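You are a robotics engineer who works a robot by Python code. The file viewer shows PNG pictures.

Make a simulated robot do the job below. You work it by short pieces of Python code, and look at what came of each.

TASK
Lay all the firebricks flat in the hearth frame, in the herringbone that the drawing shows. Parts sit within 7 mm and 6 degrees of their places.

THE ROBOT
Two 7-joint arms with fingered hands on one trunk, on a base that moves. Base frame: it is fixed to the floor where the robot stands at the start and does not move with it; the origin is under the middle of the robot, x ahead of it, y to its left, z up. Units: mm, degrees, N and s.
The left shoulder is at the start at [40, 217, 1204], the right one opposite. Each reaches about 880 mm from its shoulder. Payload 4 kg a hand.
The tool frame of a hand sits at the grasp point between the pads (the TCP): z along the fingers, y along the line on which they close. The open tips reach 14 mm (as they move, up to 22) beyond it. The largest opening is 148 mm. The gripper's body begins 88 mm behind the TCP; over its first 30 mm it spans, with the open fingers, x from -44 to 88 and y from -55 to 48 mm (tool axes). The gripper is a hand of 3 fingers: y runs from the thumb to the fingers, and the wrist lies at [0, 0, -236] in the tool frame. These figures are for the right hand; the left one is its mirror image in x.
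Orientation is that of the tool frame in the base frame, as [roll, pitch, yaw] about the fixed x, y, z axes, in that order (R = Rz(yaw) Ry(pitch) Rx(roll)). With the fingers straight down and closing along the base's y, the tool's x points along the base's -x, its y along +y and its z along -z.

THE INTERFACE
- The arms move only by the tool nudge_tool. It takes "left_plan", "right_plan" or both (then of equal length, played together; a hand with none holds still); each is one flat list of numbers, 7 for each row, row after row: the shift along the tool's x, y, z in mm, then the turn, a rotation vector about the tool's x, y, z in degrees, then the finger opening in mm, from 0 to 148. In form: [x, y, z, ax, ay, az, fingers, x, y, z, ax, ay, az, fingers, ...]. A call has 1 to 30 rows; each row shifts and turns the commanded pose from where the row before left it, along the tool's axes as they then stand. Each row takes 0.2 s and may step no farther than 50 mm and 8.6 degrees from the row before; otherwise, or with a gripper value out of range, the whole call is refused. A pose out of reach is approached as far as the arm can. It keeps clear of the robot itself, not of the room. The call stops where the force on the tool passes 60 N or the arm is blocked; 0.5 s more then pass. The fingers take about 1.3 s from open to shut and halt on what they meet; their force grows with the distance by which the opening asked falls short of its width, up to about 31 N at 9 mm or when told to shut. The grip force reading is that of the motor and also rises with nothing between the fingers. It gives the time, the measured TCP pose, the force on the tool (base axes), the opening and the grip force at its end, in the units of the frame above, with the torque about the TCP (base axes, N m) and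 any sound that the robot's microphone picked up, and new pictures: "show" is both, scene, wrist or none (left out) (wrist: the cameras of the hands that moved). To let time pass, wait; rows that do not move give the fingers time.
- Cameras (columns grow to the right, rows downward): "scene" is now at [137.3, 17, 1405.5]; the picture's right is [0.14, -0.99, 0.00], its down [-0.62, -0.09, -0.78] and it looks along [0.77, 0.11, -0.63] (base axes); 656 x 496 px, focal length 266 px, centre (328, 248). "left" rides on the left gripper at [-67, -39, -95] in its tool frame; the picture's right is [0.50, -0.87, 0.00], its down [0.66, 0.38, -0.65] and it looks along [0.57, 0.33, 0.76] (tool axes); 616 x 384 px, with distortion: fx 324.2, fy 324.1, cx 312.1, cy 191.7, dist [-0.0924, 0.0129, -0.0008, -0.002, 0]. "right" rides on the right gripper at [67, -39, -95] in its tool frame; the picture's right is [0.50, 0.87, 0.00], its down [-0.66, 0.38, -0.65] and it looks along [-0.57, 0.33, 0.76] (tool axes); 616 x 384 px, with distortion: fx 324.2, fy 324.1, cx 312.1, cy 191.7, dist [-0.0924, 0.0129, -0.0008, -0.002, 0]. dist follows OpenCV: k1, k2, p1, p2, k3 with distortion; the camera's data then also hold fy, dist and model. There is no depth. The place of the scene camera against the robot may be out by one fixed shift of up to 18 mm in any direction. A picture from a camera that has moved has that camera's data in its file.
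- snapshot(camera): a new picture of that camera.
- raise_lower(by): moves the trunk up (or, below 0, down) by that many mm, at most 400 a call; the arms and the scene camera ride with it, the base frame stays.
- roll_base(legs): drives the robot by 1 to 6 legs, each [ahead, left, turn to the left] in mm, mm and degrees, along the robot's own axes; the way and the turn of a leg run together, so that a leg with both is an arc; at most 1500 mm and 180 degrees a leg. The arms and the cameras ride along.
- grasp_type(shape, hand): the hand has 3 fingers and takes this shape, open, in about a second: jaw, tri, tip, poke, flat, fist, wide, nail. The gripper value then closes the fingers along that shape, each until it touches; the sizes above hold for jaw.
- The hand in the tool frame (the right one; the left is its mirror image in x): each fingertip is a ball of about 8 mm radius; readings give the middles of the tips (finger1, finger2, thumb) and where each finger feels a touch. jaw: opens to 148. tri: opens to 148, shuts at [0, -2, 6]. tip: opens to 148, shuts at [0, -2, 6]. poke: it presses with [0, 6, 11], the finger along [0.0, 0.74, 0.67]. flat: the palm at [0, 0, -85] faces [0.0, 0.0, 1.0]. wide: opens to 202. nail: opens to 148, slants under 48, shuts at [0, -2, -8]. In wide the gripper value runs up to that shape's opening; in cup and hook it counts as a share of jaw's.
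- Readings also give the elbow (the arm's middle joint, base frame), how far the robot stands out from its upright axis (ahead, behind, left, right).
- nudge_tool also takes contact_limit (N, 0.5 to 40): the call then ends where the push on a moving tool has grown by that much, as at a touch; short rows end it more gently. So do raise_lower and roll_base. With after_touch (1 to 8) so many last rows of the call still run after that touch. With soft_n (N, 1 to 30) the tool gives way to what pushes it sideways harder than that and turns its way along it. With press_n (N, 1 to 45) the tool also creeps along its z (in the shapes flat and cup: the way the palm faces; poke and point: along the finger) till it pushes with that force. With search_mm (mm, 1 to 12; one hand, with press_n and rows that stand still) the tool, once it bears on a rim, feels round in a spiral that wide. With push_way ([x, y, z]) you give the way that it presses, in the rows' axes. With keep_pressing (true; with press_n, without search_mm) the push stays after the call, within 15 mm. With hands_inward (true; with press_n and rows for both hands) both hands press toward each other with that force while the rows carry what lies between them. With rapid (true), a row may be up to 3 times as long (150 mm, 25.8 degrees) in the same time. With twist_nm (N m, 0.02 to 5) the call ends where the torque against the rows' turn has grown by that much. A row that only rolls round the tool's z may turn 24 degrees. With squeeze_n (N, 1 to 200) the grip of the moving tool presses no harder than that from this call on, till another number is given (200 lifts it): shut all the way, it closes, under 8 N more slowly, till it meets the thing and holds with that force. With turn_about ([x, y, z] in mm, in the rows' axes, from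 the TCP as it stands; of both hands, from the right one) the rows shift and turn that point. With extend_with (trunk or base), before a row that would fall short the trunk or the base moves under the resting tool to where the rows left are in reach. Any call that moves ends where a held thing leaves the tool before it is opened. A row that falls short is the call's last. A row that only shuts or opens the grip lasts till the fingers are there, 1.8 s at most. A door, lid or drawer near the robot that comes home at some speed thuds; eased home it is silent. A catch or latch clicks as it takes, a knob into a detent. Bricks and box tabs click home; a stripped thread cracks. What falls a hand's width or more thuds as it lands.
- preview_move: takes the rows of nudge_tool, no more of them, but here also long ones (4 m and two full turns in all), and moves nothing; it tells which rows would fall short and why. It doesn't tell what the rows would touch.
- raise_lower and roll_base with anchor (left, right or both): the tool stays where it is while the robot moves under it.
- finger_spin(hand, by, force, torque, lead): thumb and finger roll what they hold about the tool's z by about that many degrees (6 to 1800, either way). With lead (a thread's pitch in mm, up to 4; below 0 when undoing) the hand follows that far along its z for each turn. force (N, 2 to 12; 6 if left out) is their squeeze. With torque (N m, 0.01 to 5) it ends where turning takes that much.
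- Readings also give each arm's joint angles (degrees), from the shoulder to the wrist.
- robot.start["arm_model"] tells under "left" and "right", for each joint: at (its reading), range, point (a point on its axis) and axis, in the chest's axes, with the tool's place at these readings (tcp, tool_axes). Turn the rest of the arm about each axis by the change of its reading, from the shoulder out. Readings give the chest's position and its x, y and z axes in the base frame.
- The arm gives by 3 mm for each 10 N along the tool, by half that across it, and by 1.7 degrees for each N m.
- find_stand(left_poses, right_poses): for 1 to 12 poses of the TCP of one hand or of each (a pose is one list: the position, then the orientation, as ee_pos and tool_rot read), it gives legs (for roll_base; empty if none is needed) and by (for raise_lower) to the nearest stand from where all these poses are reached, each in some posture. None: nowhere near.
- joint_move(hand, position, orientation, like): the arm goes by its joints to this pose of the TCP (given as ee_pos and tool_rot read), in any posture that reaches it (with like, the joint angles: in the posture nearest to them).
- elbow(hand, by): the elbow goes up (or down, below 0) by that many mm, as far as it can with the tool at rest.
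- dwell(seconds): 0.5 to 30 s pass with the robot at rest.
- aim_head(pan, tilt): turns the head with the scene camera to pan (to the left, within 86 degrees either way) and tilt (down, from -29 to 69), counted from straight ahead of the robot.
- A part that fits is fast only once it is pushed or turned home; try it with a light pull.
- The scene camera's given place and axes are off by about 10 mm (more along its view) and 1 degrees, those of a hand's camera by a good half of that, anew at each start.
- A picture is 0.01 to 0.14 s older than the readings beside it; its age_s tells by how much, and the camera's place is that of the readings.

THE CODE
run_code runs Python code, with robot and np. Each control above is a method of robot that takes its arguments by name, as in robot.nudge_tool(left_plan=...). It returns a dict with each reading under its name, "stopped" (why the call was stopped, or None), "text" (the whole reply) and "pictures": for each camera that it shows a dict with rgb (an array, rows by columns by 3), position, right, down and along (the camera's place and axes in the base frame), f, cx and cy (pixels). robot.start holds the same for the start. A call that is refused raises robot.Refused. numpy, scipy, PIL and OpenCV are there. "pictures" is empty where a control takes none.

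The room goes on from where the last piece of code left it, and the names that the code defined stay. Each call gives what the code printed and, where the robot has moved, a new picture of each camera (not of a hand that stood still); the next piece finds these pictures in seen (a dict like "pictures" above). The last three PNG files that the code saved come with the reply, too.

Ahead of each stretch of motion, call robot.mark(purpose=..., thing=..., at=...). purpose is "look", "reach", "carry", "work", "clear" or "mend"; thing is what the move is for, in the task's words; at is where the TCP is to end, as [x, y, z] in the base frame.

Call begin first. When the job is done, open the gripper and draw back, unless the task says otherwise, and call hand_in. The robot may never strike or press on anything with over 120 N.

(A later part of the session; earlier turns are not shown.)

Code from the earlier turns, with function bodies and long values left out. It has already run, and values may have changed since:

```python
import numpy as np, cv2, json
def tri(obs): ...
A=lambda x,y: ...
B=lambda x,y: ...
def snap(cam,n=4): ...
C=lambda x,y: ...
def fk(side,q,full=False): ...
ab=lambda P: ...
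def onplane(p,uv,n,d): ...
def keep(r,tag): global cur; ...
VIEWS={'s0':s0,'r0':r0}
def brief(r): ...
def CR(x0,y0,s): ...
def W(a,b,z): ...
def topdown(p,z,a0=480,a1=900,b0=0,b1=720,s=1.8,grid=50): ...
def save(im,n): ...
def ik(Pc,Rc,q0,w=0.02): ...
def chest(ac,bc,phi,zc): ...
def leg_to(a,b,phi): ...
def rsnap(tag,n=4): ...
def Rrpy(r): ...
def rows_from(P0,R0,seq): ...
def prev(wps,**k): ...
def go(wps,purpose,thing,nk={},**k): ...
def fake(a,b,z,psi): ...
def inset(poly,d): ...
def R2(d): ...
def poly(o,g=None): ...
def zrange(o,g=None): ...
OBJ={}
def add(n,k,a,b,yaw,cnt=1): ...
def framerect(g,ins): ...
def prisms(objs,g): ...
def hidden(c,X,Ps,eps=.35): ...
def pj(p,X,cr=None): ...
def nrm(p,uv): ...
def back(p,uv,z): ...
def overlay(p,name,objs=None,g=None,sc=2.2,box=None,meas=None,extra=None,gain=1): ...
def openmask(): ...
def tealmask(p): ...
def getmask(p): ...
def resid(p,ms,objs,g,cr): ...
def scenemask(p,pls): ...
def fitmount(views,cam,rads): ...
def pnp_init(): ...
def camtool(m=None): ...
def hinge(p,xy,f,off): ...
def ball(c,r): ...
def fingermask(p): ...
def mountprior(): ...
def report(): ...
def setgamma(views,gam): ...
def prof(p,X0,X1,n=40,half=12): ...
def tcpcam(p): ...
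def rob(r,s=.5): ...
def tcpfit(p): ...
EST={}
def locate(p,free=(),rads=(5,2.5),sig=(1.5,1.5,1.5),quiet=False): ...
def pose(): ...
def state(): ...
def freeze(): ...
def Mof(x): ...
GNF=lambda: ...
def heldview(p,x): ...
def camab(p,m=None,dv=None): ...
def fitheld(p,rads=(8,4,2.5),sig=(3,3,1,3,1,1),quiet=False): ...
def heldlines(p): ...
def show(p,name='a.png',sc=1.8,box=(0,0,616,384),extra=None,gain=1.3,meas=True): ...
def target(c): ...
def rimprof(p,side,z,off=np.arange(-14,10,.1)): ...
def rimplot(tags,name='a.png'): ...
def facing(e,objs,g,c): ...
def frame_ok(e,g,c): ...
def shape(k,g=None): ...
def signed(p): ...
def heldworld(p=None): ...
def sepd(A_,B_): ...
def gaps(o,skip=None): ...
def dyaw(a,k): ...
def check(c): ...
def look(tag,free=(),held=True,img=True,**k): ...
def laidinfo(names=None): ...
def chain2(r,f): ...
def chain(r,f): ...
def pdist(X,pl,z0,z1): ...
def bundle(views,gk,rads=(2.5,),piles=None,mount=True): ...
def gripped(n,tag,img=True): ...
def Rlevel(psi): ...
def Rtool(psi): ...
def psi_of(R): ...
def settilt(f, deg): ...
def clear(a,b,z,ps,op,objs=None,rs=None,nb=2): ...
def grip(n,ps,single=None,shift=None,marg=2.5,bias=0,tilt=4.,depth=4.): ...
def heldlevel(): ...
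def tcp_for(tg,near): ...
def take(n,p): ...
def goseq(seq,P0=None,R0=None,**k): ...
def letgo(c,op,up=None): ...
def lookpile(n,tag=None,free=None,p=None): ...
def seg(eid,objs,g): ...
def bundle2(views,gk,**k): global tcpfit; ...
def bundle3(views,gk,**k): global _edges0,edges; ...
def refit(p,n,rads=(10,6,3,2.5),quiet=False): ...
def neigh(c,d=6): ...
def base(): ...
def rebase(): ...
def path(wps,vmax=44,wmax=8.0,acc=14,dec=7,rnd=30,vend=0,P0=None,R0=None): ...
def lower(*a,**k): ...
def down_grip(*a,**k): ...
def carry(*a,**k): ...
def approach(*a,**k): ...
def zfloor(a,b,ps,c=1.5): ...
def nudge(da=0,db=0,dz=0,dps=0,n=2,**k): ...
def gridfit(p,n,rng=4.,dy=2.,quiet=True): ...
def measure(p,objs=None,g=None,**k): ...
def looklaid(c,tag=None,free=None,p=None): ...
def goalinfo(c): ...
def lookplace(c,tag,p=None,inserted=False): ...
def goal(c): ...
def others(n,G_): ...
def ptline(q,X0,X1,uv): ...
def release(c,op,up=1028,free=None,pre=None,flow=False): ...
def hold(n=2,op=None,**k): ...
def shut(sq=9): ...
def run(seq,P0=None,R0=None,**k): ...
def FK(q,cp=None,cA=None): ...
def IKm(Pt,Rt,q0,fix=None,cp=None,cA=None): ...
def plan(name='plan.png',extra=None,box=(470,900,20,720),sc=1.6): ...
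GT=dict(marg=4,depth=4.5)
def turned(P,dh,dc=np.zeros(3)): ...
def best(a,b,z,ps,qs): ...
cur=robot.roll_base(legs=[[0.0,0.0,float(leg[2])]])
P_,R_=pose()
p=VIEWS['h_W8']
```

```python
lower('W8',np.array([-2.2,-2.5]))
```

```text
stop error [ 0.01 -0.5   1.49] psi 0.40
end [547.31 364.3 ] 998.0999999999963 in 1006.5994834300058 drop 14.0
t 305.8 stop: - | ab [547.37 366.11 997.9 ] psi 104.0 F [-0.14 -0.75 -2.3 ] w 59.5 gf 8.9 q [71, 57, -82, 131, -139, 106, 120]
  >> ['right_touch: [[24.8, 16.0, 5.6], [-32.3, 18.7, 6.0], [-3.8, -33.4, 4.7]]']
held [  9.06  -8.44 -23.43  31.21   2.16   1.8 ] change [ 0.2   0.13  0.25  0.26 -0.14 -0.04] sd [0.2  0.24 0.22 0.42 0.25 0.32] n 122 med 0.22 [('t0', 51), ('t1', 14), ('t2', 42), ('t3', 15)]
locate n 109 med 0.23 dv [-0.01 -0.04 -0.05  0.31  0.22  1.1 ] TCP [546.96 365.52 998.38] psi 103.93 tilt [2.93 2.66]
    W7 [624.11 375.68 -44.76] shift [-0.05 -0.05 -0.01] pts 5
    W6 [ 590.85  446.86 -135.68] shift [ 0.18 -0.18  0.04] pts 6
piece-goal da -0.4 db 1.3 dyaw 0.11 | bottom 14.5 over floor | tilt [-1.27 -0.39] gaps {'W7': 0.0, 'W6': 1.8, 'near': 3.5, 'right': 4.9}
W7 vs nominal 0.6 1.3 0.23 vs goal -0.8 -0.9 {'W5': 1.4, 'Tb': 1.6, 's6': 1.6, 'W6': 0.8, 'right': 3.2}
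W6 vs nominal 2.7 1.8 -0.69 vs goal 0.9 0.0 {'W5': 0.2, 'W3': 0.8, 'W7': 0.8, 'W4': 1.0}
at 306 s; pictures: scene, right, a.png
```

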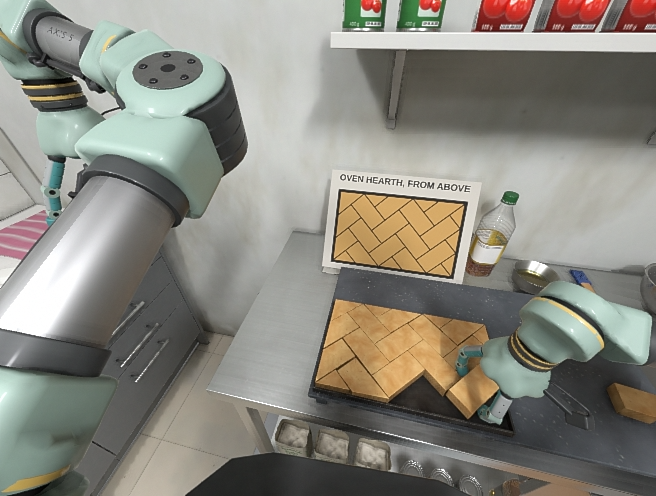

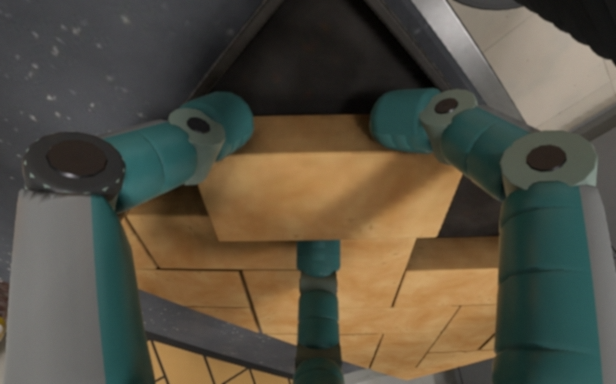

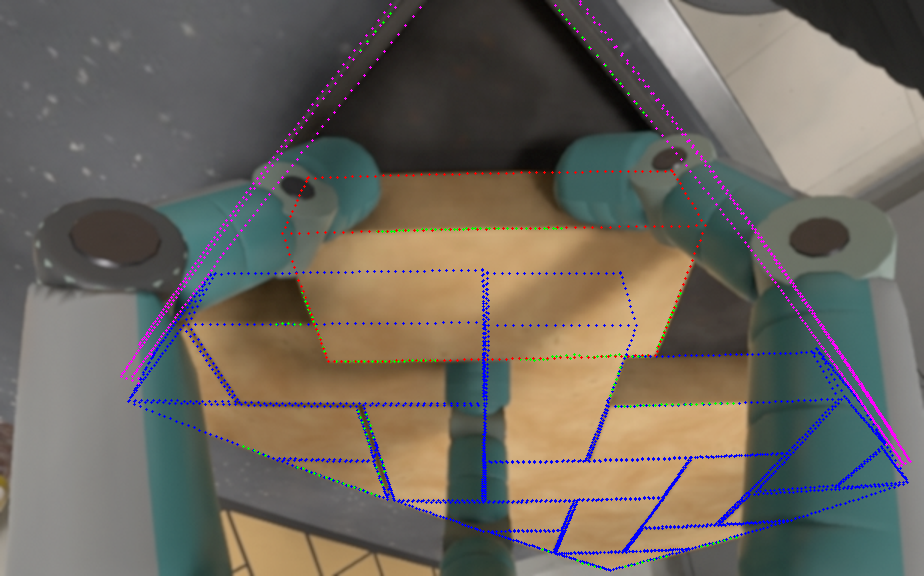

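```python
print(clear(547.5,364.2,998.1,103.9,76))
release('W8',76,pre=(0.5,-1.4,-0.2),free=['W7','W6'])
```

```text
[[(8.8, 'rim3'), (50.6, 'rim0')], [(1.0, 'W7'), (2.4, 'W6')], [(8.1, 'rim0'), (53.7, 'W7')]]
t 307.3 stop: - | ab [546.24 364.74 997.3 ] psi 104.0 F [ 0.64  0.34 -0.3 ] w 76.0 gf 0.0 q [71, 58, -82, 131, -139, 105, 120]
  >> ['right_touch: [-, [-43.0, 23.9, 14.9], -]']
t 308.7 stop: - | ab [ 546.49  363.57 1027.8 ] psi 104.1 F [-1.34  0.53 -0.1 ] w 75.3 gf 0.0 q [74, 58, -80, 132, -136, 109, 119]
grid W8 [ 0.61  0.95 -1.03 -1.  ] 109
grid W7 [ 0.48 -0.02  0.31 -1.  ] 111
grid W6 [ 0.56 -0.35  0.31 -0.5 ] 103
locate n 194 med 0.18 dv [-0.04 -0.03 -0.03  0.17  0.26  0.53] TCP [ 547.37  364.28 1028.06] psi 104.05 tilt [3.01 2.81]
    W7 [624.07 375.97 -45.76] shift [0.01 0.01 0.02] pts 10
    W6 [ 590.83  447.11 -136.05] shift [ 0.21 -0.22  0.14] pts 10
    W8 [555.77 374.92 133.83] shift [0.11 0.   0.14] pts 55
W7 vs nominal 0.6 1.6 -0.77 vs goal -0.9 -0.6 {'W5': 0.9, 'Tb': 2.2, 's6': 1.4, 'W6': 1.2, 'W8': 1.6, 'right': 3.2}
W6 vs nominal 2.7 2.0 -1.06 vs goal 0.8 0.3 {'W5': 0.1, 'W3': 0.5, 'W7': 1.2, 'W4': 0.8, 'W8': 2.2}
W8 vs nominal 3.0 0.6 -1.18 vs goal 0.7 -1.6 {'W7': 1.6, 'W6': 2.2, 'near': 5.6, 'right': 2.0}
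at 309 s; pictures: scene, right, a.png
```

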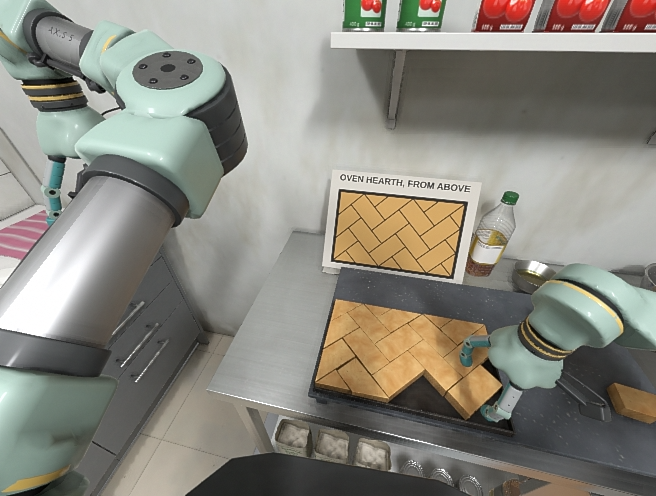

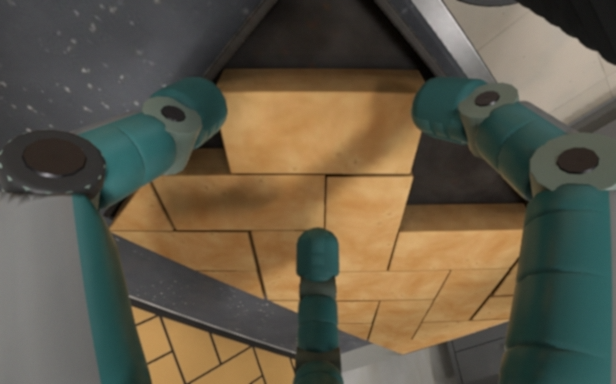

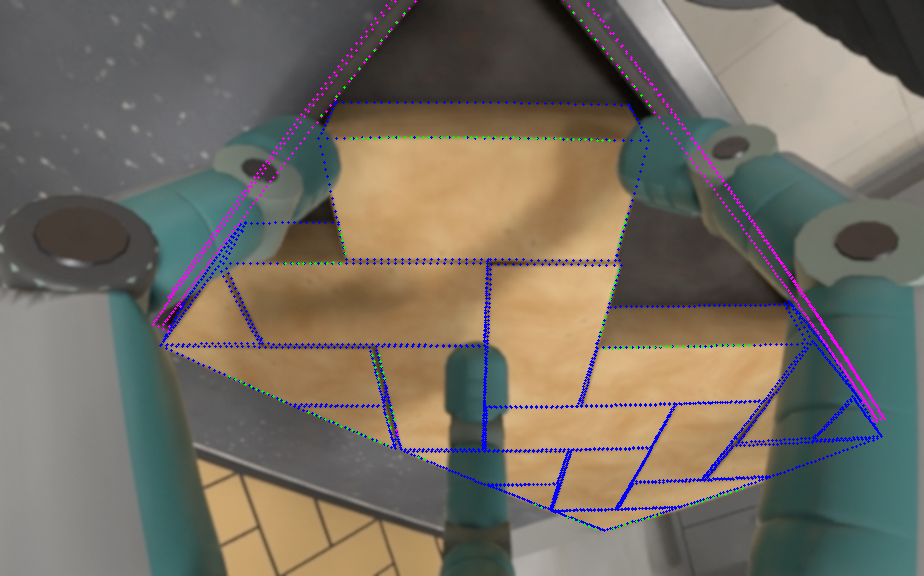

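```python
goalinfo('Td')
G_=grip('Ra',231,single=171,shift=-9,marg=3.0,tilt=0,depth=5.5);print(np.round(G_,1),clear(*G_))
approach('Ra',G_,zc=1035,free=[])
```

```text
Td goal vs nominal 2.6 1.7 0.00 {'W6': 0.9, 'W4': 2.2, 'W8': 2.6, 'near': 4.4}
[609.5  70.9 982.6 231.4  77.3] [[(3.0, 'Ra'), (100.1, 'ta1')], [(3.0, 'Ra'), (165.0, 'ta0')], [(3.0, 'Ra'), (79.6, 'ta1')]]
stop error [-0.09  0.16  0.06] psi 0.12
t 313.8 stop: - | ab [ 607.35   68.97 1002.2 ] psi 231.3 F [0.61 0.03 0.2 ] w 76.5 gf 0.0 q [83, 79, -94, 91, -120, 95, -63]
refit Ra [596.5   62.48 -98.56] shift [-0.09 -1.25  0.09] n 139 med 0.49 [('t0', 23), ('t1', 26), ('t2', 42), ('b2', 32), ('t3', 16)]
locate n 139 med 0.23 dv [ 0.02 -0.01 -0.01  1.3   0.28  0.59] TCP [ 609.61   70.04 1002.82] psi 231.31 tilt [-0.3  0.3]
at 314 s; pictures: scene, right, a.png
```

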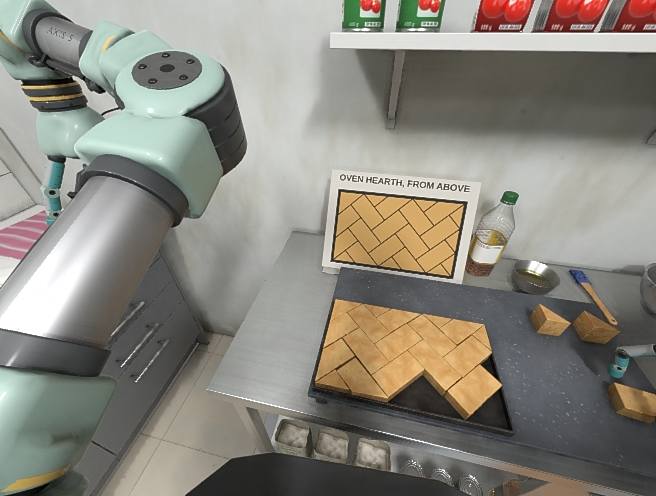

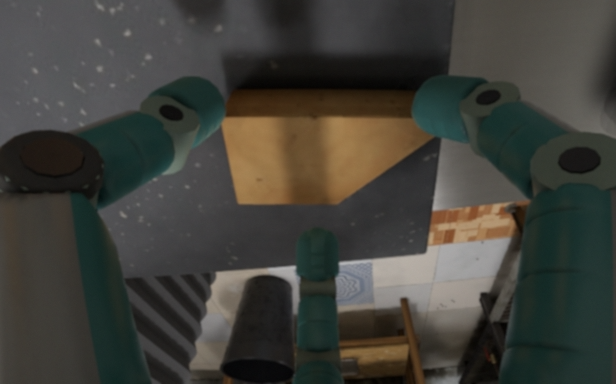

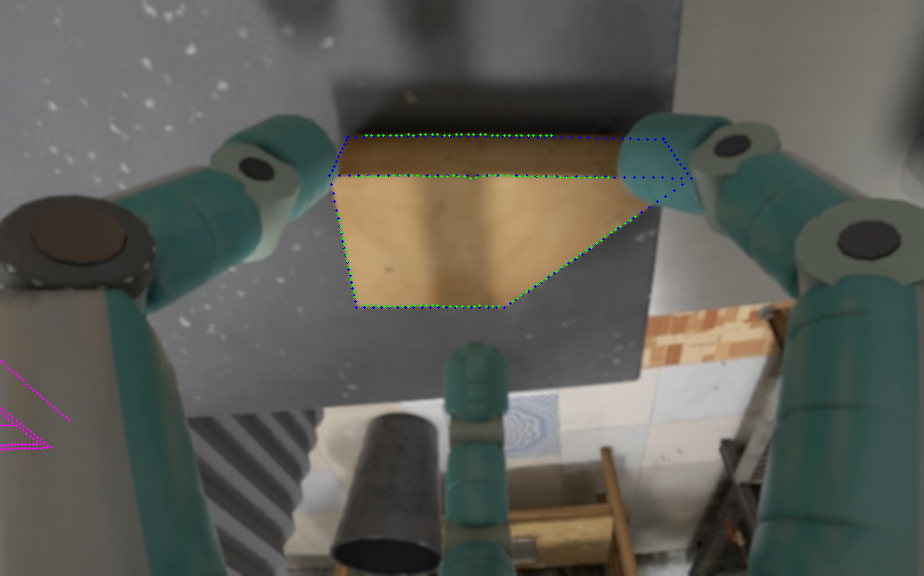

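```python
G_=grip('Ra',231,single=171,shift=-9,marg=3.0,tilt=0,depth=5.5);print(np.round(G_,1))
down_grip('Ra',G_,sq=9)
if not cur['stopped']: gripped('Ra','Rag')
```

```text
[609.1  69.8 982.6 231.3  77.3]
stop error [ 0.14 -0.84 -2.28] psi -0.05
t 315.3 stop: - | ab [609.25  69.18 982.6 ] psi 231.2 F [ 0.11 -0.49  0.1 ] w 76.5 gf 0.1 q [80, 78, -94, 90, -119, 90, -61]
t 316.7 stop: - | ab [609.32  69.3  982.2 ] psi 231.3 F [ 0.06 -0.29  0.3 ] w 59.7 gf 9.1 q [80, 78, -94, 90, -119, 90, -61]
  >> ['right_mean force: [0.09, 0.3, 0.32]', 'right_touch: [[26.4, 18.7, 4.7], [-31.0, 18.3, 6.0], [-4.5, -32.9, 5.1]]']
tips [[30.8, 15.7, 4.9], [-35.9, 21.5, 5.4], [-0.2, -35.0, 5.2]]
held [ 14.15  -6.13 -25.49  31.18   0.46   0.39] change [ 0.52 -0.53 -0.69  1.18  0.46  0.39] sd [0.21 0.42 0.33 0.49 0.37 0.59] n 156 med 0.18 [('t0', 19), ('t1', 38), ('t2', 42), ('b2', 39), ('t3', 18)]
locate n 0 med None dv [0. 0. 0. 0. 0. 0.] TCP [608.55  69.65 982.35] psi 231.33 tilt [ 0.27 -0.06]
at 317 s; pictures: scene, right, a.png
```

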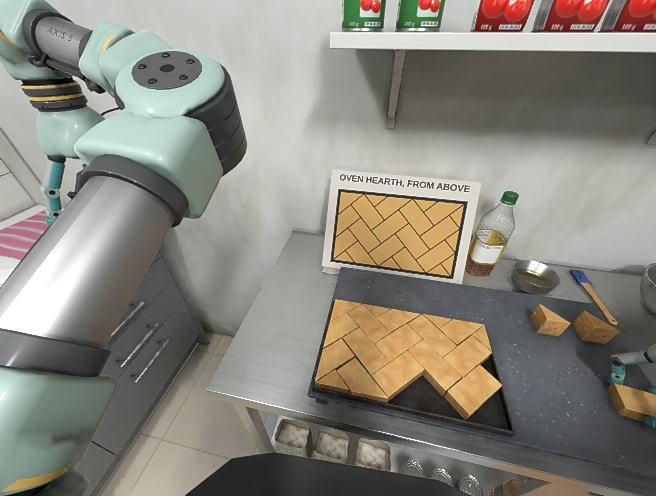

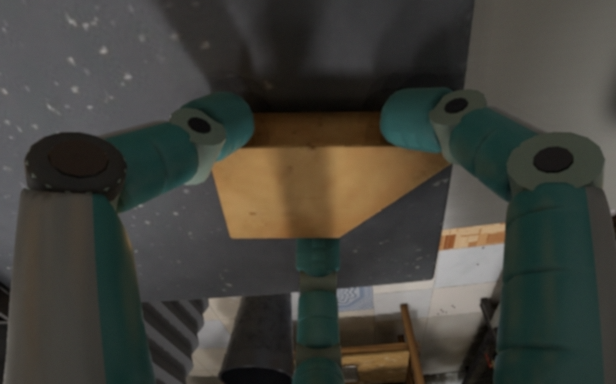

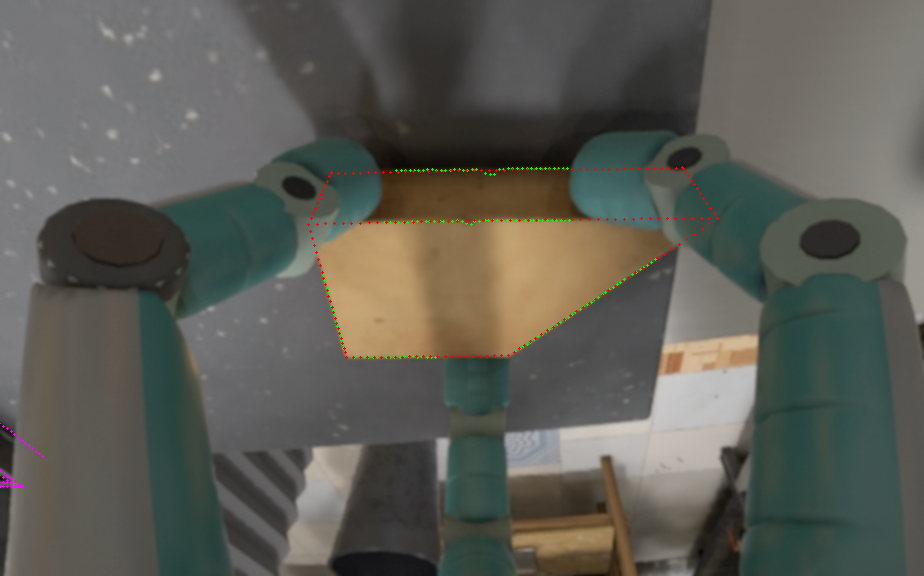

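```python
p=carry('Td',(-4,0),195,zc=1040)
```

```text
stop error [-0.52 -0.11  0.45] psi -0.02
t 321.1 stop: - | ab [ 530.23  443.33 1017.4 ] psi 193.6 F [-0.12  1.   -2.  ] w 58.2 gf 9.7 q [79, 42, -88, 130, -136, 111, 43]
  >> ['right_touch: [[23.4, 17.2, 4.3], [-31.9, 18.0, 6.3], [-5.0, -31.3, 5.4]]']
held [ 13.85  -6.16 -25.65  30.85   1.37   1.12] change [-0.3  -0.02 -0.15 -0.33  0.91  0.73] sd [0.2  0.37 0.32 0.68 0.42 0.72] n 143 med 0.14 [('t0', 18), ('t1', 35), ('t2', 38), ('b2', 36), ('t3', 16)]
locate n 114 med 0.39 dv [ 0.02 -0.01  0.03  0.39  0.07  0.35] TCP [ 531.65  443.86 1017.79] psi 193.69 tilt [-0.05 -0.04]
    W6 [ 590.93  447.24 -135.6 ] shift [0.1  0.13 0.45] pts 30
    W4 [556.48 516.67 134.96] shift [ 0.22 -0.22 -0.04] pts 5
    W8 [556.   374.93 133.78] shift [ 0.22  0.01 -0.06] pts 41
piece-goal da -3.3 db -0.2 dyaw -0.47 | bottom 30.9 over floor | tilt [-1.37  1.11] gaps {'W6': 3.4, 'W4': 4.5, 'W8': 5.3, 'near': 0.7}
W6 vs nominal 2.8 2.2 -0.61 vs goal 0.9 0.4 {'W5': 0.5, 'W3': 0.5, 'W7': 1.0, 'W4': 0.5, 'W8': 2.0}
W4 vs nominal 3.7 0.9 -0.05 vs goal 1.4 -0.5 {'W3': 1.0, 'W2': 0.5, 'W6': 0.5, 'Tc': 1.9, 'near': 5.9}
W8 vs nominal 3.2 0.6 -1.24 vs goal 0.9 -1.6 {'W7': 1.5, 'W6': 2.0, 'near': 5.8, 'right': 2.0}
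at 321 s; pictures: scene, right, a.png
```

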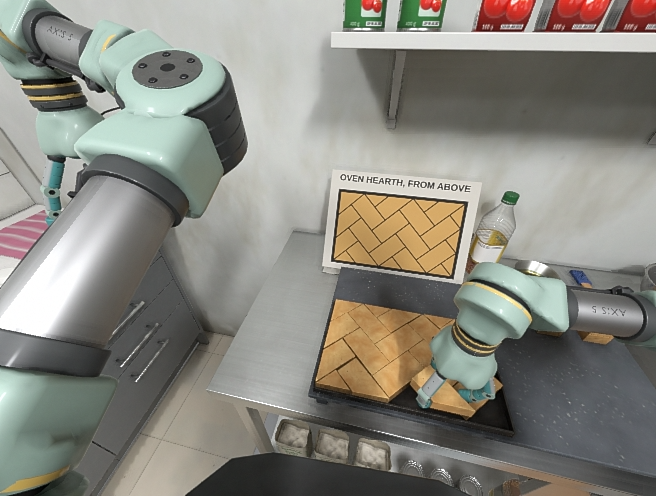

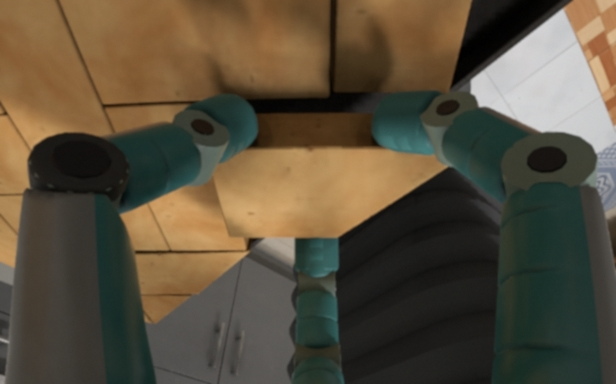

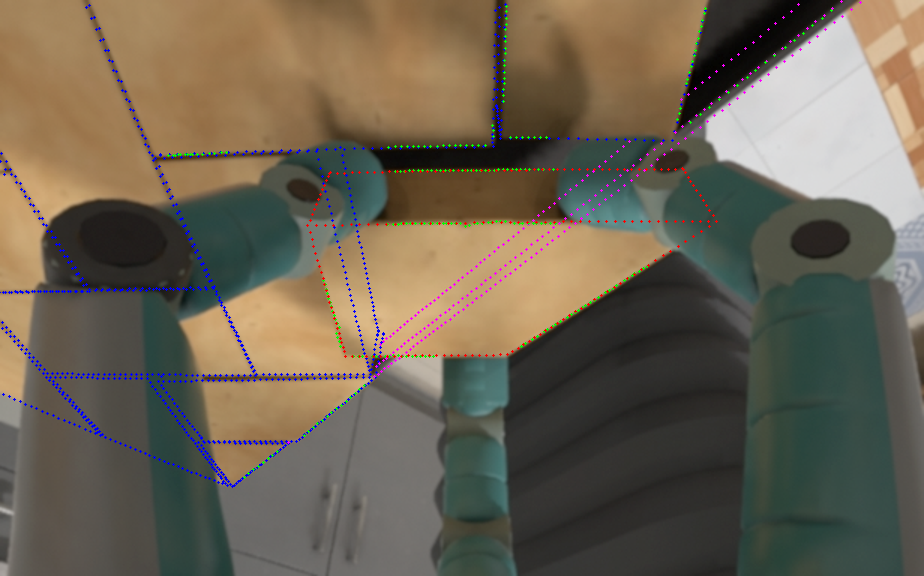

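```python
lower('Td',np.array([-3.3,0.]))
```

```text
stop error [ 0.42 -0.35  0.49] psi -0.14
end [534.95 444.2 ] 1000.8999999999969 in 1009.4452475977674 drop 14.0
t 322.8 stop: - | ab [533.84 444.12 999.4 ] psi 194.1 F [ 0.67 -0.26 -2.1 ] w 58.0 gf 8.6 q [77, 42, -89, 129, -138, 109, 42]
  >> ['right_touch: [[23.6, 16.9, 4.3], [-32.8, 17.1, 6.0], [-4.4, -32.2, 5.7]]']
held [ 13.68  -6.52 -25.64  30.39   1.46   1.05] change [-0.17 -0.37  0.01 -0.46  0.09 -0.07] sd [0.18 0.38 0.28 0.38 0.28 0.38] n 107 med 0.11 [('t0', 19), ('t1', 35), ('t2', 37), ('t3', 16)]
locate n 98 med 0.25 dv [ 0.02  0.    0.05  0.15 -0.23  0.65] TCP [ 534.86  444.1  1000.32] psi 194.24 tilt [-0.08 -0.02]
    W6 [ 590.93  447.24 -135.6 ] shift [0. 0. 0.] pts 0
    W4 [556.65 516.8  134.91] shift [ 0.17  0.12 -0.05] pts 10
    W8 [556.09 375.01 133.89] shift [0.09 0.09 0.12] pts 45
piece-goal da -0.1 db 0.3 dyaw -0.38 | bottom 13.4 over floor | tilt [-1.29  1.18] gaps {'W6': 1.5, 'W4': 2.1, 'W8': 3.3, 'near': 4.0}
W6 vs nominal 2.8 2.2 -0.61 vs goal 0.9 0.4 {'W5': 0.5, 'W3': 0.5, 'W7': 1.0, 'W4': 0.5, 'W8': 2.0}
W4 vs nominal 3.9 1.0 -0.10 vs goal 1.6 -0.3 {'W3': 0.7, 'W2': 0.2, 'W6': 0.5, 'Tc': 1.9, 'near': 6.1}
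W8 vs nominal 3.3 0.7 -1.12 vs goal 1.0 -1.5 {'W7': 1.4, 'W6': 2.0, 'near': 5.9, 'right': 2.1}
at 323 s; pictures: scene, right, a.png
```

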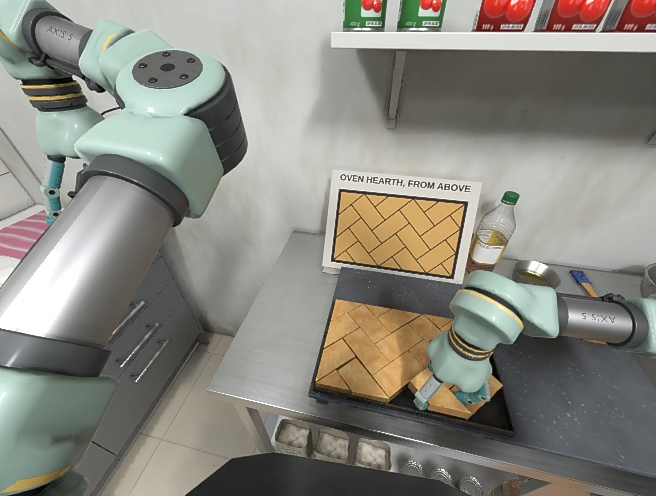

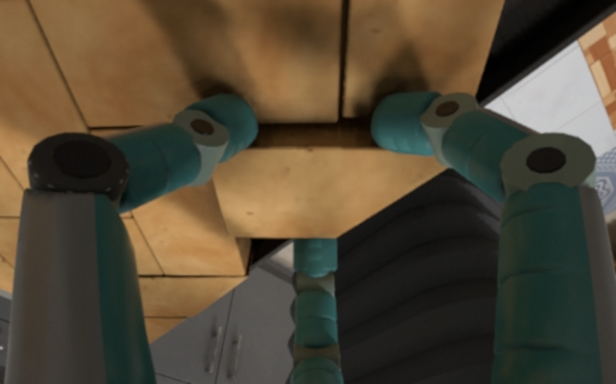

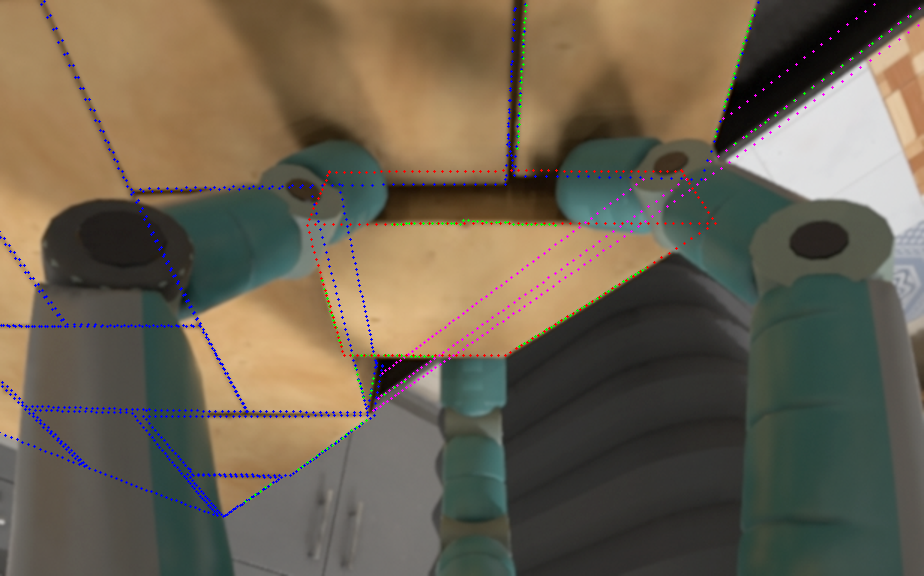

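```python
print(clear(534.9,444.1,1000.3,194.2,74))
release('Td',74,pre=(0.2,-0.3,0.5),free=['W8','W6','W4'])
```

```text
[[(0.0, 'W8'), (22.9, 'rim3')], [(12.4, 'rim3'), (34.9, 'W4')], [(0.0, 'W6'), (5.5, 'W4')]]
t 324.4 stop: - | ab [ 534.15  443.16 1001.6 ] psi 194.1 F [-1.07 -0.74 -0.1 ] w 73.9 gf 0.0 q [78, 42, -89, 129, -137, 109, 42]
t 325.7 stop: - | ab [ 535.49  443.15 1028.6 ] psi 194.1 F [ 0.26  0.67 -0.2 ] w 73.9 gf 0.1 q [81, 42, -87, 130, -134, 112, 41]
grid Td [ 0.8  -1.69  1.28 -1.5 ] 101
grid W8 [ 0.87 -0.35  0.64  0.  ] 45
grid W6 [ 0.8  -0.68  0.31  0.5 ] 58
grid W4 [ 0.63 -0.68 -0.02  0.  ] 77
locate n 239 med 0.29 dv [0.02 0.02 0.03 0.11 0.04 0.75] TCP [ 536.41  443.   1029.64] psi 194.18 tilt [-0.07  0.03]
    W8 [556.21 374.96 133.96] shift [ 0.35 -0.58  0.04] pts 49
    W6 [ 590.59  447.22 -135.02] shift [ 0.33 -0.33  0.08] pts 23
    W4 [556.52 517.31 135.04] shift [0.43 0.42 0.07] pts 26
    Td [ 518.02  448.23 -136.56] shift [-0.23  0.26  0.22] pts 88
W6 vs nominal 2.5 2.2 -0.03 vs goal 0.6 0.4 {'W5': 0.9, 'W3': 1.0, 'W7': 0.8, 'W4': 0.6, 'W8': 1.5, 'Td': 2.7}
W4 vs nominal 3.8 1.5 0.03 vs goal 1.5 0.2 {'W3': 0.5, 'W2': 0.1, 'W6': 0.6, 'Tc': 1.5, 'Td': 2.4, 'near': 6.0}
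W8 vs nominal 3.4 0.6 -1.06 vs goal 1.1 -1.6 {'W7': 1.3, 'W6': 1.5, 'Td': 6.3, 'near': 6.0, 'right': 2.1}
Td vs nominal 0.6 3.2 -1.57 vs goal -2.0 1.5 {'W6': 2.7, 'W4': 2.4, 'W8': 6.3, 'near': 1.0}
at 326 s; pictures: scene, right, a.png
```

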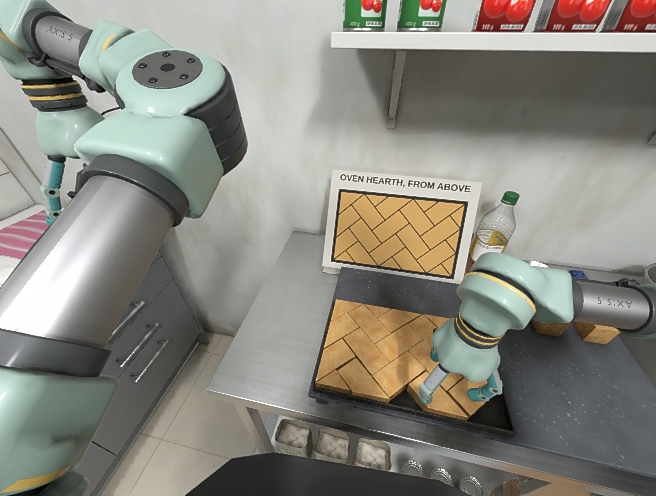

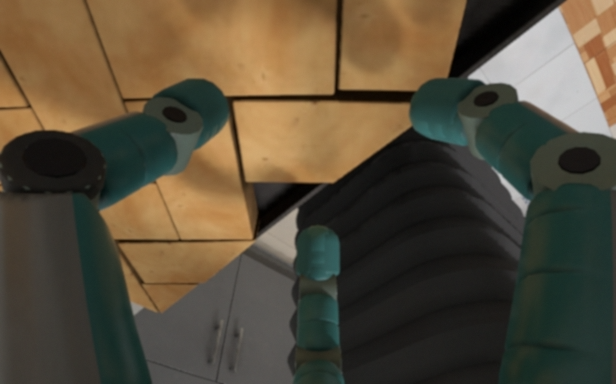

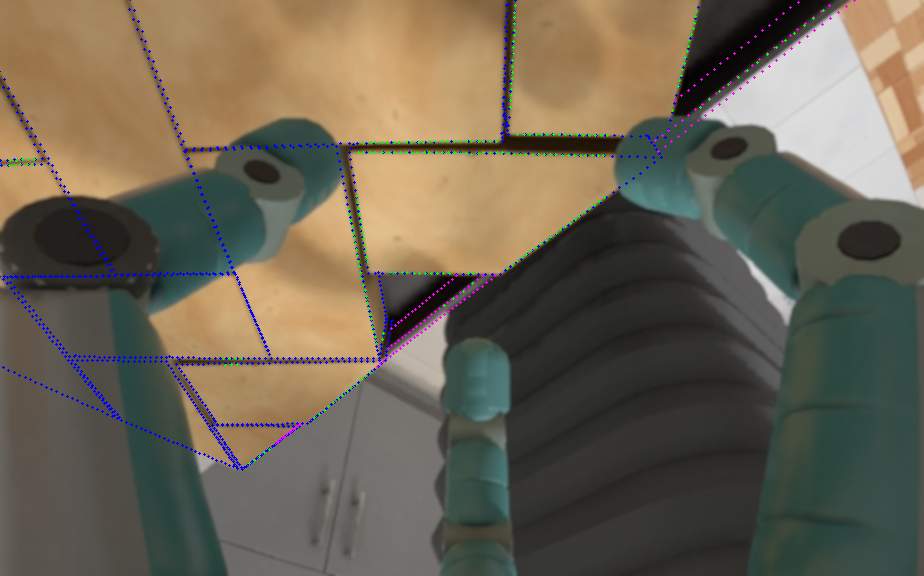

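```python
for c in ('s4','s7','s8','s5'): goalinfo(c)
for n in ('tb1','ta1'):
  for ps in (135,255):
    G_=grip(n,ps,**GT);print(n,np.round(G_,1),others(n,G_))
plan(box=(480,730,300,700),sc=3)
```

```text
s4 goal vs nominal 1.9 2.4 -0.12 {'W4': 2.6, 'Tc': 1.0, 'Td': 0.7, 'near': 3.6}
s7 goal vs nominal 2.4 0.9 -0.12 {'s6': 2.0, 'W7': 0.7, 'W8': 0.7, 'right': 2.2}
s8 goal vs nominal 2.4 2.3 -0.02 {'W8': 0.7, 'near': 5.6, 'right': 3.7}
s5 goal vs nominal 2.8 2.3 0.00 {'W8': 1.3, 'Td': 6.9, 'near': 4.6, 'right': 5.1}
tb1 [ 750.   181.  1008.6  135.1   36.1] [(15.7, 'tb0'), (15.7, 'tb0'), (15.8, 'tb0')]
tb1 [ 750.   181.  1008.6  255.1   36.1] [(15.8, 'tb0'), (15.7, 'tb0'), (15.7, 'tb0')]
ta1 [ 749.8   85.3 1008.6  134.1   36.1] [(15.7, 'ta0'), (15.7, 'ta0'), (15.8, 'ta0')]
ta1 [ 749.8   85.3 1008.6  254.1   36.1] [(15.8, 'ta0'), (15.7, 'ta0'), (15.7, 'ta0')]
at 326 s; pictures: plan.png
```

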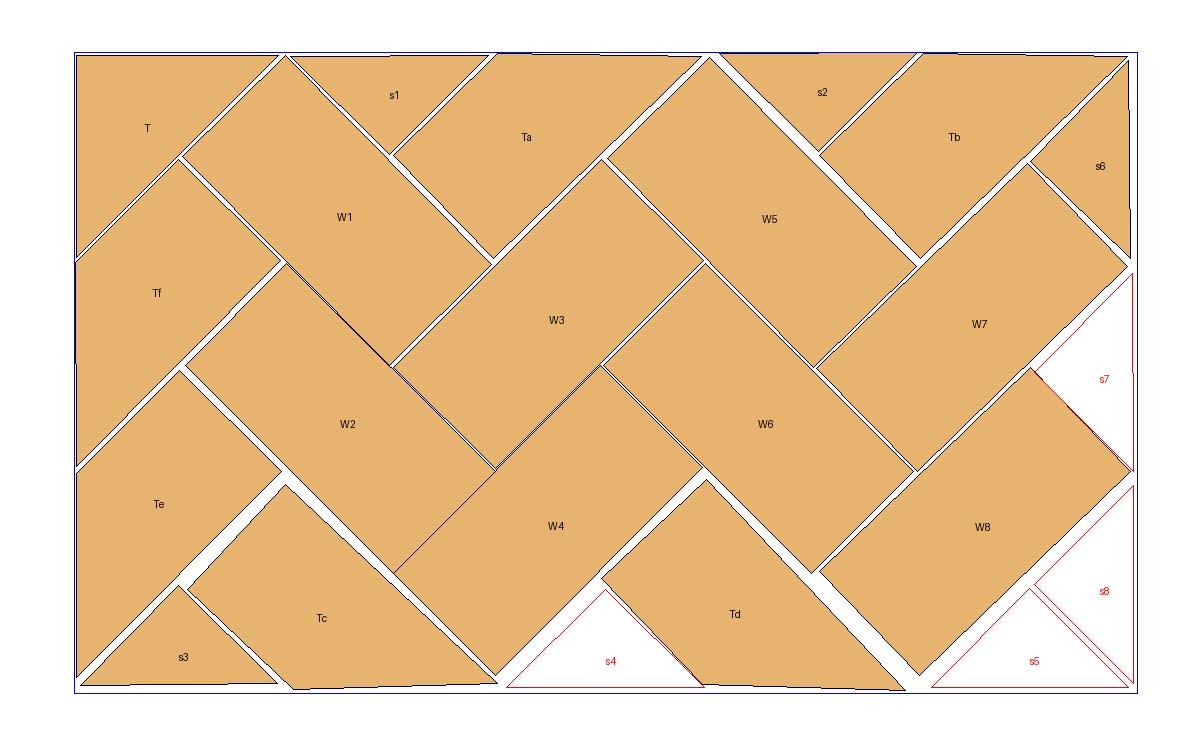

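```python
G_=grip('tb1',255,**GT)
approach('tb1',G_,zc=1050,free=['ta1'])
```

```text
stop error [ 1.35 -0.8   1.64] psi -0.06
t 329.4 stop: - | ab [ 749.21  180.65 1029.8 ] psi 255.0 F [1.07 0.23 0.  ] w 36.4 gf 0.0 q [92, 52, -101, 69, -115, 97, -84]
refit tb1 [750.02 180.72 -89.89] shift [-0.25  0.01  0.04] n 67 med 0.38 [('t0', 23), ('t1', 22), ('t2', 19), ('v2', 3)]
refit ta1 [750.23  84.91 -90.96] shift [ 0.14 -0.05 -0.06] n 7 med 0.12 [('v2', 7)]
locate n 143 med 0.25 dv [-0.02  0.01 -0.01 -0.01  0.04  0.03] TCP [ 749.6   181.86 1029.73] psi 255.01 tilt [ 0.17 -0.07]
at 329 s; pictures: scene, right, a.png
```

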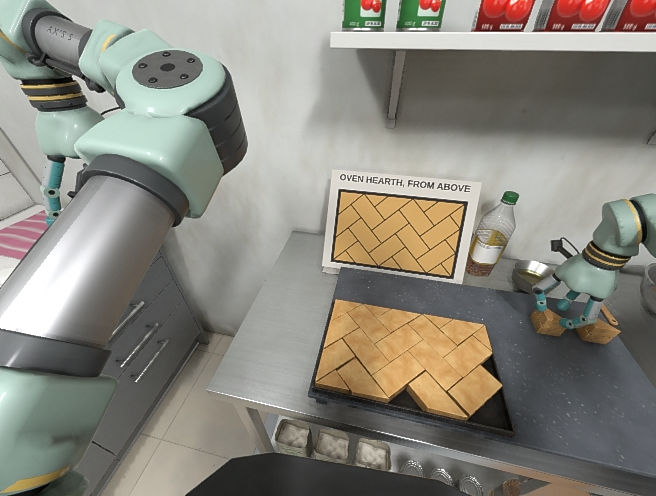

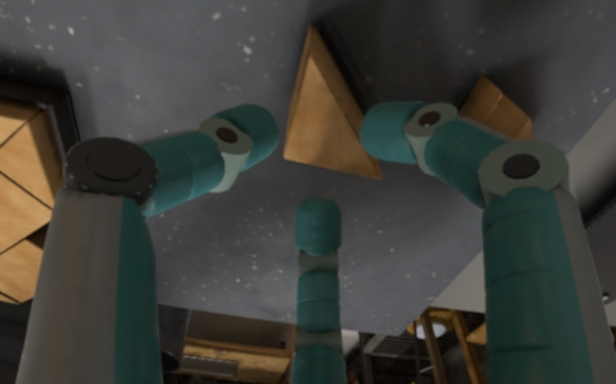

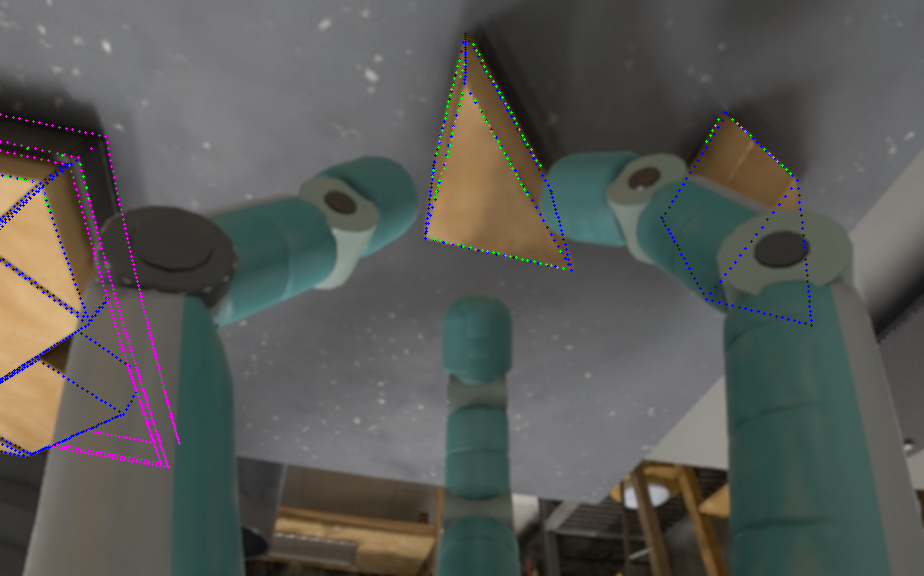

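```python
G_=grip('tb1',255,**GT);print(np.round(G_,1))
down_grip('tb1',G_,sq=8)
if not cur['stopped']: gripped('tb1','tb1g')
```

```text
[ 749.6  181.  1008.6  255.1   36.1]
stop error [-0.36  0.84 -0.37] psi -0.06
t 331.0 stop: - | ab [ 749.97  182.35 1007.9 ] psi 255.0 F [ 0.35 -1.15 -0.8 ] w 36.4 gf 0.1 q [89, 52, -101, 68, -115, 94, -83]
t 332.2 stop: - | ab [ 749.97  182.35 1007.4 ] psi 255.0 F [-0.47 -0.2  -0.5 ] w 24.2 gf 5.5 q [89, 52, -100, 68, -115, 94, -83]
  >> ['right_mean force: [0.11, 0.01, -0.1]', 'right_touch: [[14.3, 8.2, 5.8], [-11.9, 8.2, 6.0], [2.2, -13.4, 6.5]]']
tips [[19.3, 9.3, 5.5], [-17.1, 9.1, 6.2], [-0.1, -19.2, 6.0]]
held [  1.81  -0.41 -25.46  14.87   0.5   -0.06] change [ 1.6  -0.78  0.34 -0.13  0.5  -0.06] sd [0.41 0.47 0.59 0.31 0.55 0.49] n 97 med 0.19 [('t0', 15), ('t1', 30), ('b1', 21), ('v1', 5), ('t2', 12), ('b2', 14)]
locate n 36 med 0.45 dv [ 0.01  0.01 -0.   -0.02  0.26  0.18] TCP [ 750.47  182.37 1006.97] psi 254.98 tilt [ 0.16 -0.02]
at 332 s; pictures: scene, right, a.png
```

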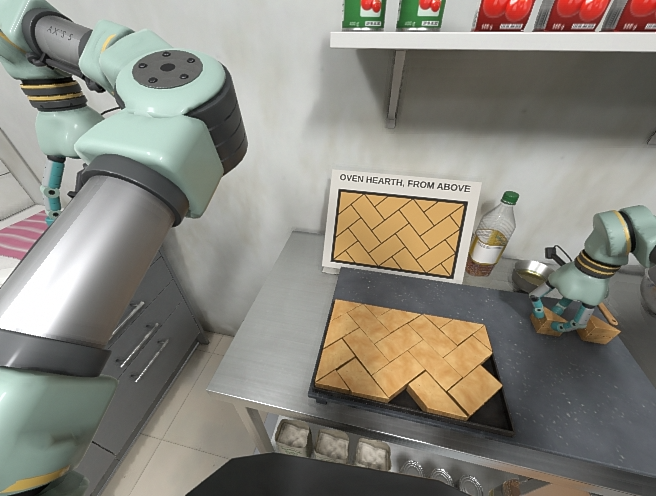

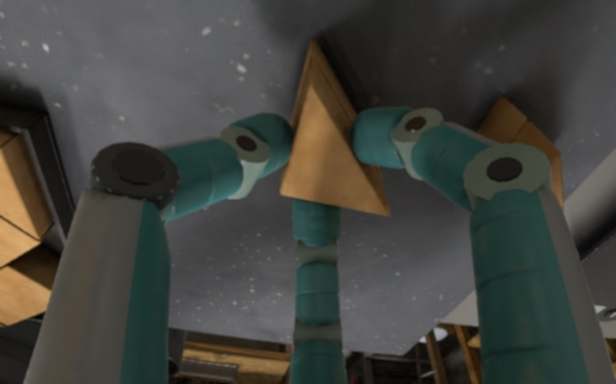

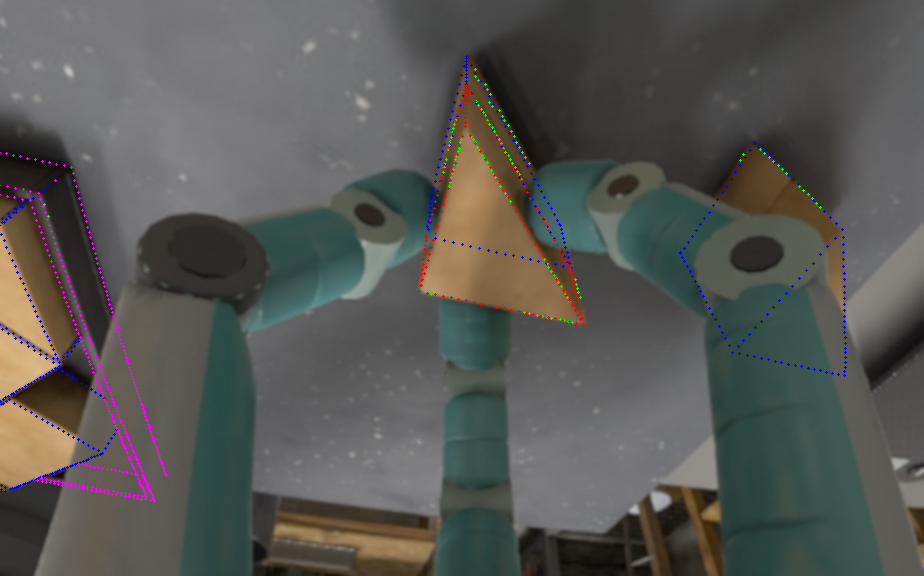

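```python
p=carry('s4',(-3,0.7),120,zc=1045)
fitheld(p,rads=(4,2.5,2),sig=(2,2,0.7,4,1.5,1.5));check('s4')
show(p,'b.png',sc=4,box=(220,10,450,240))
```

```text
stop error [ 0.83  1.35 -0.93] psi -0.11
t 338.0 stop: - | ab [ 511.79  496.42 1018.2 ] psi 120.0 F [-0.15 -0.24 -0.1 ] w 23.8 gf 8.3 q [73, 32, -80, 131, -144, 125, 117]
  >> ['right_touch: [[14.5, 8.0, 6.6], [-12.0, 8.6, 5.7], [2.2, -13.2, 4.8]]']
held [  2.46   0.53 -25.42  15.62   0.18   0.15] change [ 0.65  0.94  0.03  0.75 -0.32  0.2 ] sd [0.27 0.22 0.28 0.33 0.27 0.27] n 94 med 0.58 [('t0', 15), ('t1', 28), ('b1', 20), ('v1', 5), ('t2', 12), ('b2', 14)]
locate n 197 med 0.2 dv [-0.02  0.01 -0.    0.04 -0.56  0.16] TCP [ 512.1   496.54 1018.15] psi 120.08 tilt [-0.18 -0.01]
    W4 [556.52 517.31 135.04] shift [0. 0. 0.] pts 0
    Tc [ 517.19  585.4  -133.25] shift [-0.11 -0.02 -0.01] pts 17
    Td [ 517.92  447.98 -136.43] shift [-0.1  -0.26  0.13] pts 53
piece-goal da -5.1 db -2.1 dyaw 0.24 | bottom 31.4 over floor | tilt [0.54 0.22] gaps {'Tc': 5.4, 'Td': 2.7, 'near': -1.5}
W4 vs nominal 3.8 1.5 0.03 vs goal 1.5 0.2 {'W3': 0.5, 'W2': 0.1, 'W6': 0.6, 'Tc': 1.6, 'Td': 2.7, 'near': 6.0}
Tc vs nominal -0.2 -1.1 1.74 vs goal -2.8 -2.0 {'W2': 3.2, 'W4': 1.6, 'Te': 4.3, 's3': 1.0, 'near': 1.1}
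Td vs nominal 0.5 2.9 -1.44 vs goal -2.1 1.2 {'W6': 2.7, 'W4': 2.7, 'W8': 6.1, 'near': 1.0}
held [  1.87   0.72 -24.73  15.56  -0.5    0.97] change [-0.11  0.89  0.72  0.5  -0.92  0.98] sd [0.41 0.33 0.52 0.28 0.43 0.56] n 95 med 0.16 [('t0', 16), ('t1', 26), ('b1', 20), ('v1', 4), ('t2', 13), ('b2', 16)]
piece-goal da -5.9 db -2.6 dyaw 0.74 | bottom 32.1 over floor | tilt [-0.75  0.6 ] gaps {'Tc': 6.6, 'Td': 2.5, 'near': -2.5}
at 338 s; pictures: scene, right, a.png, b.png
```

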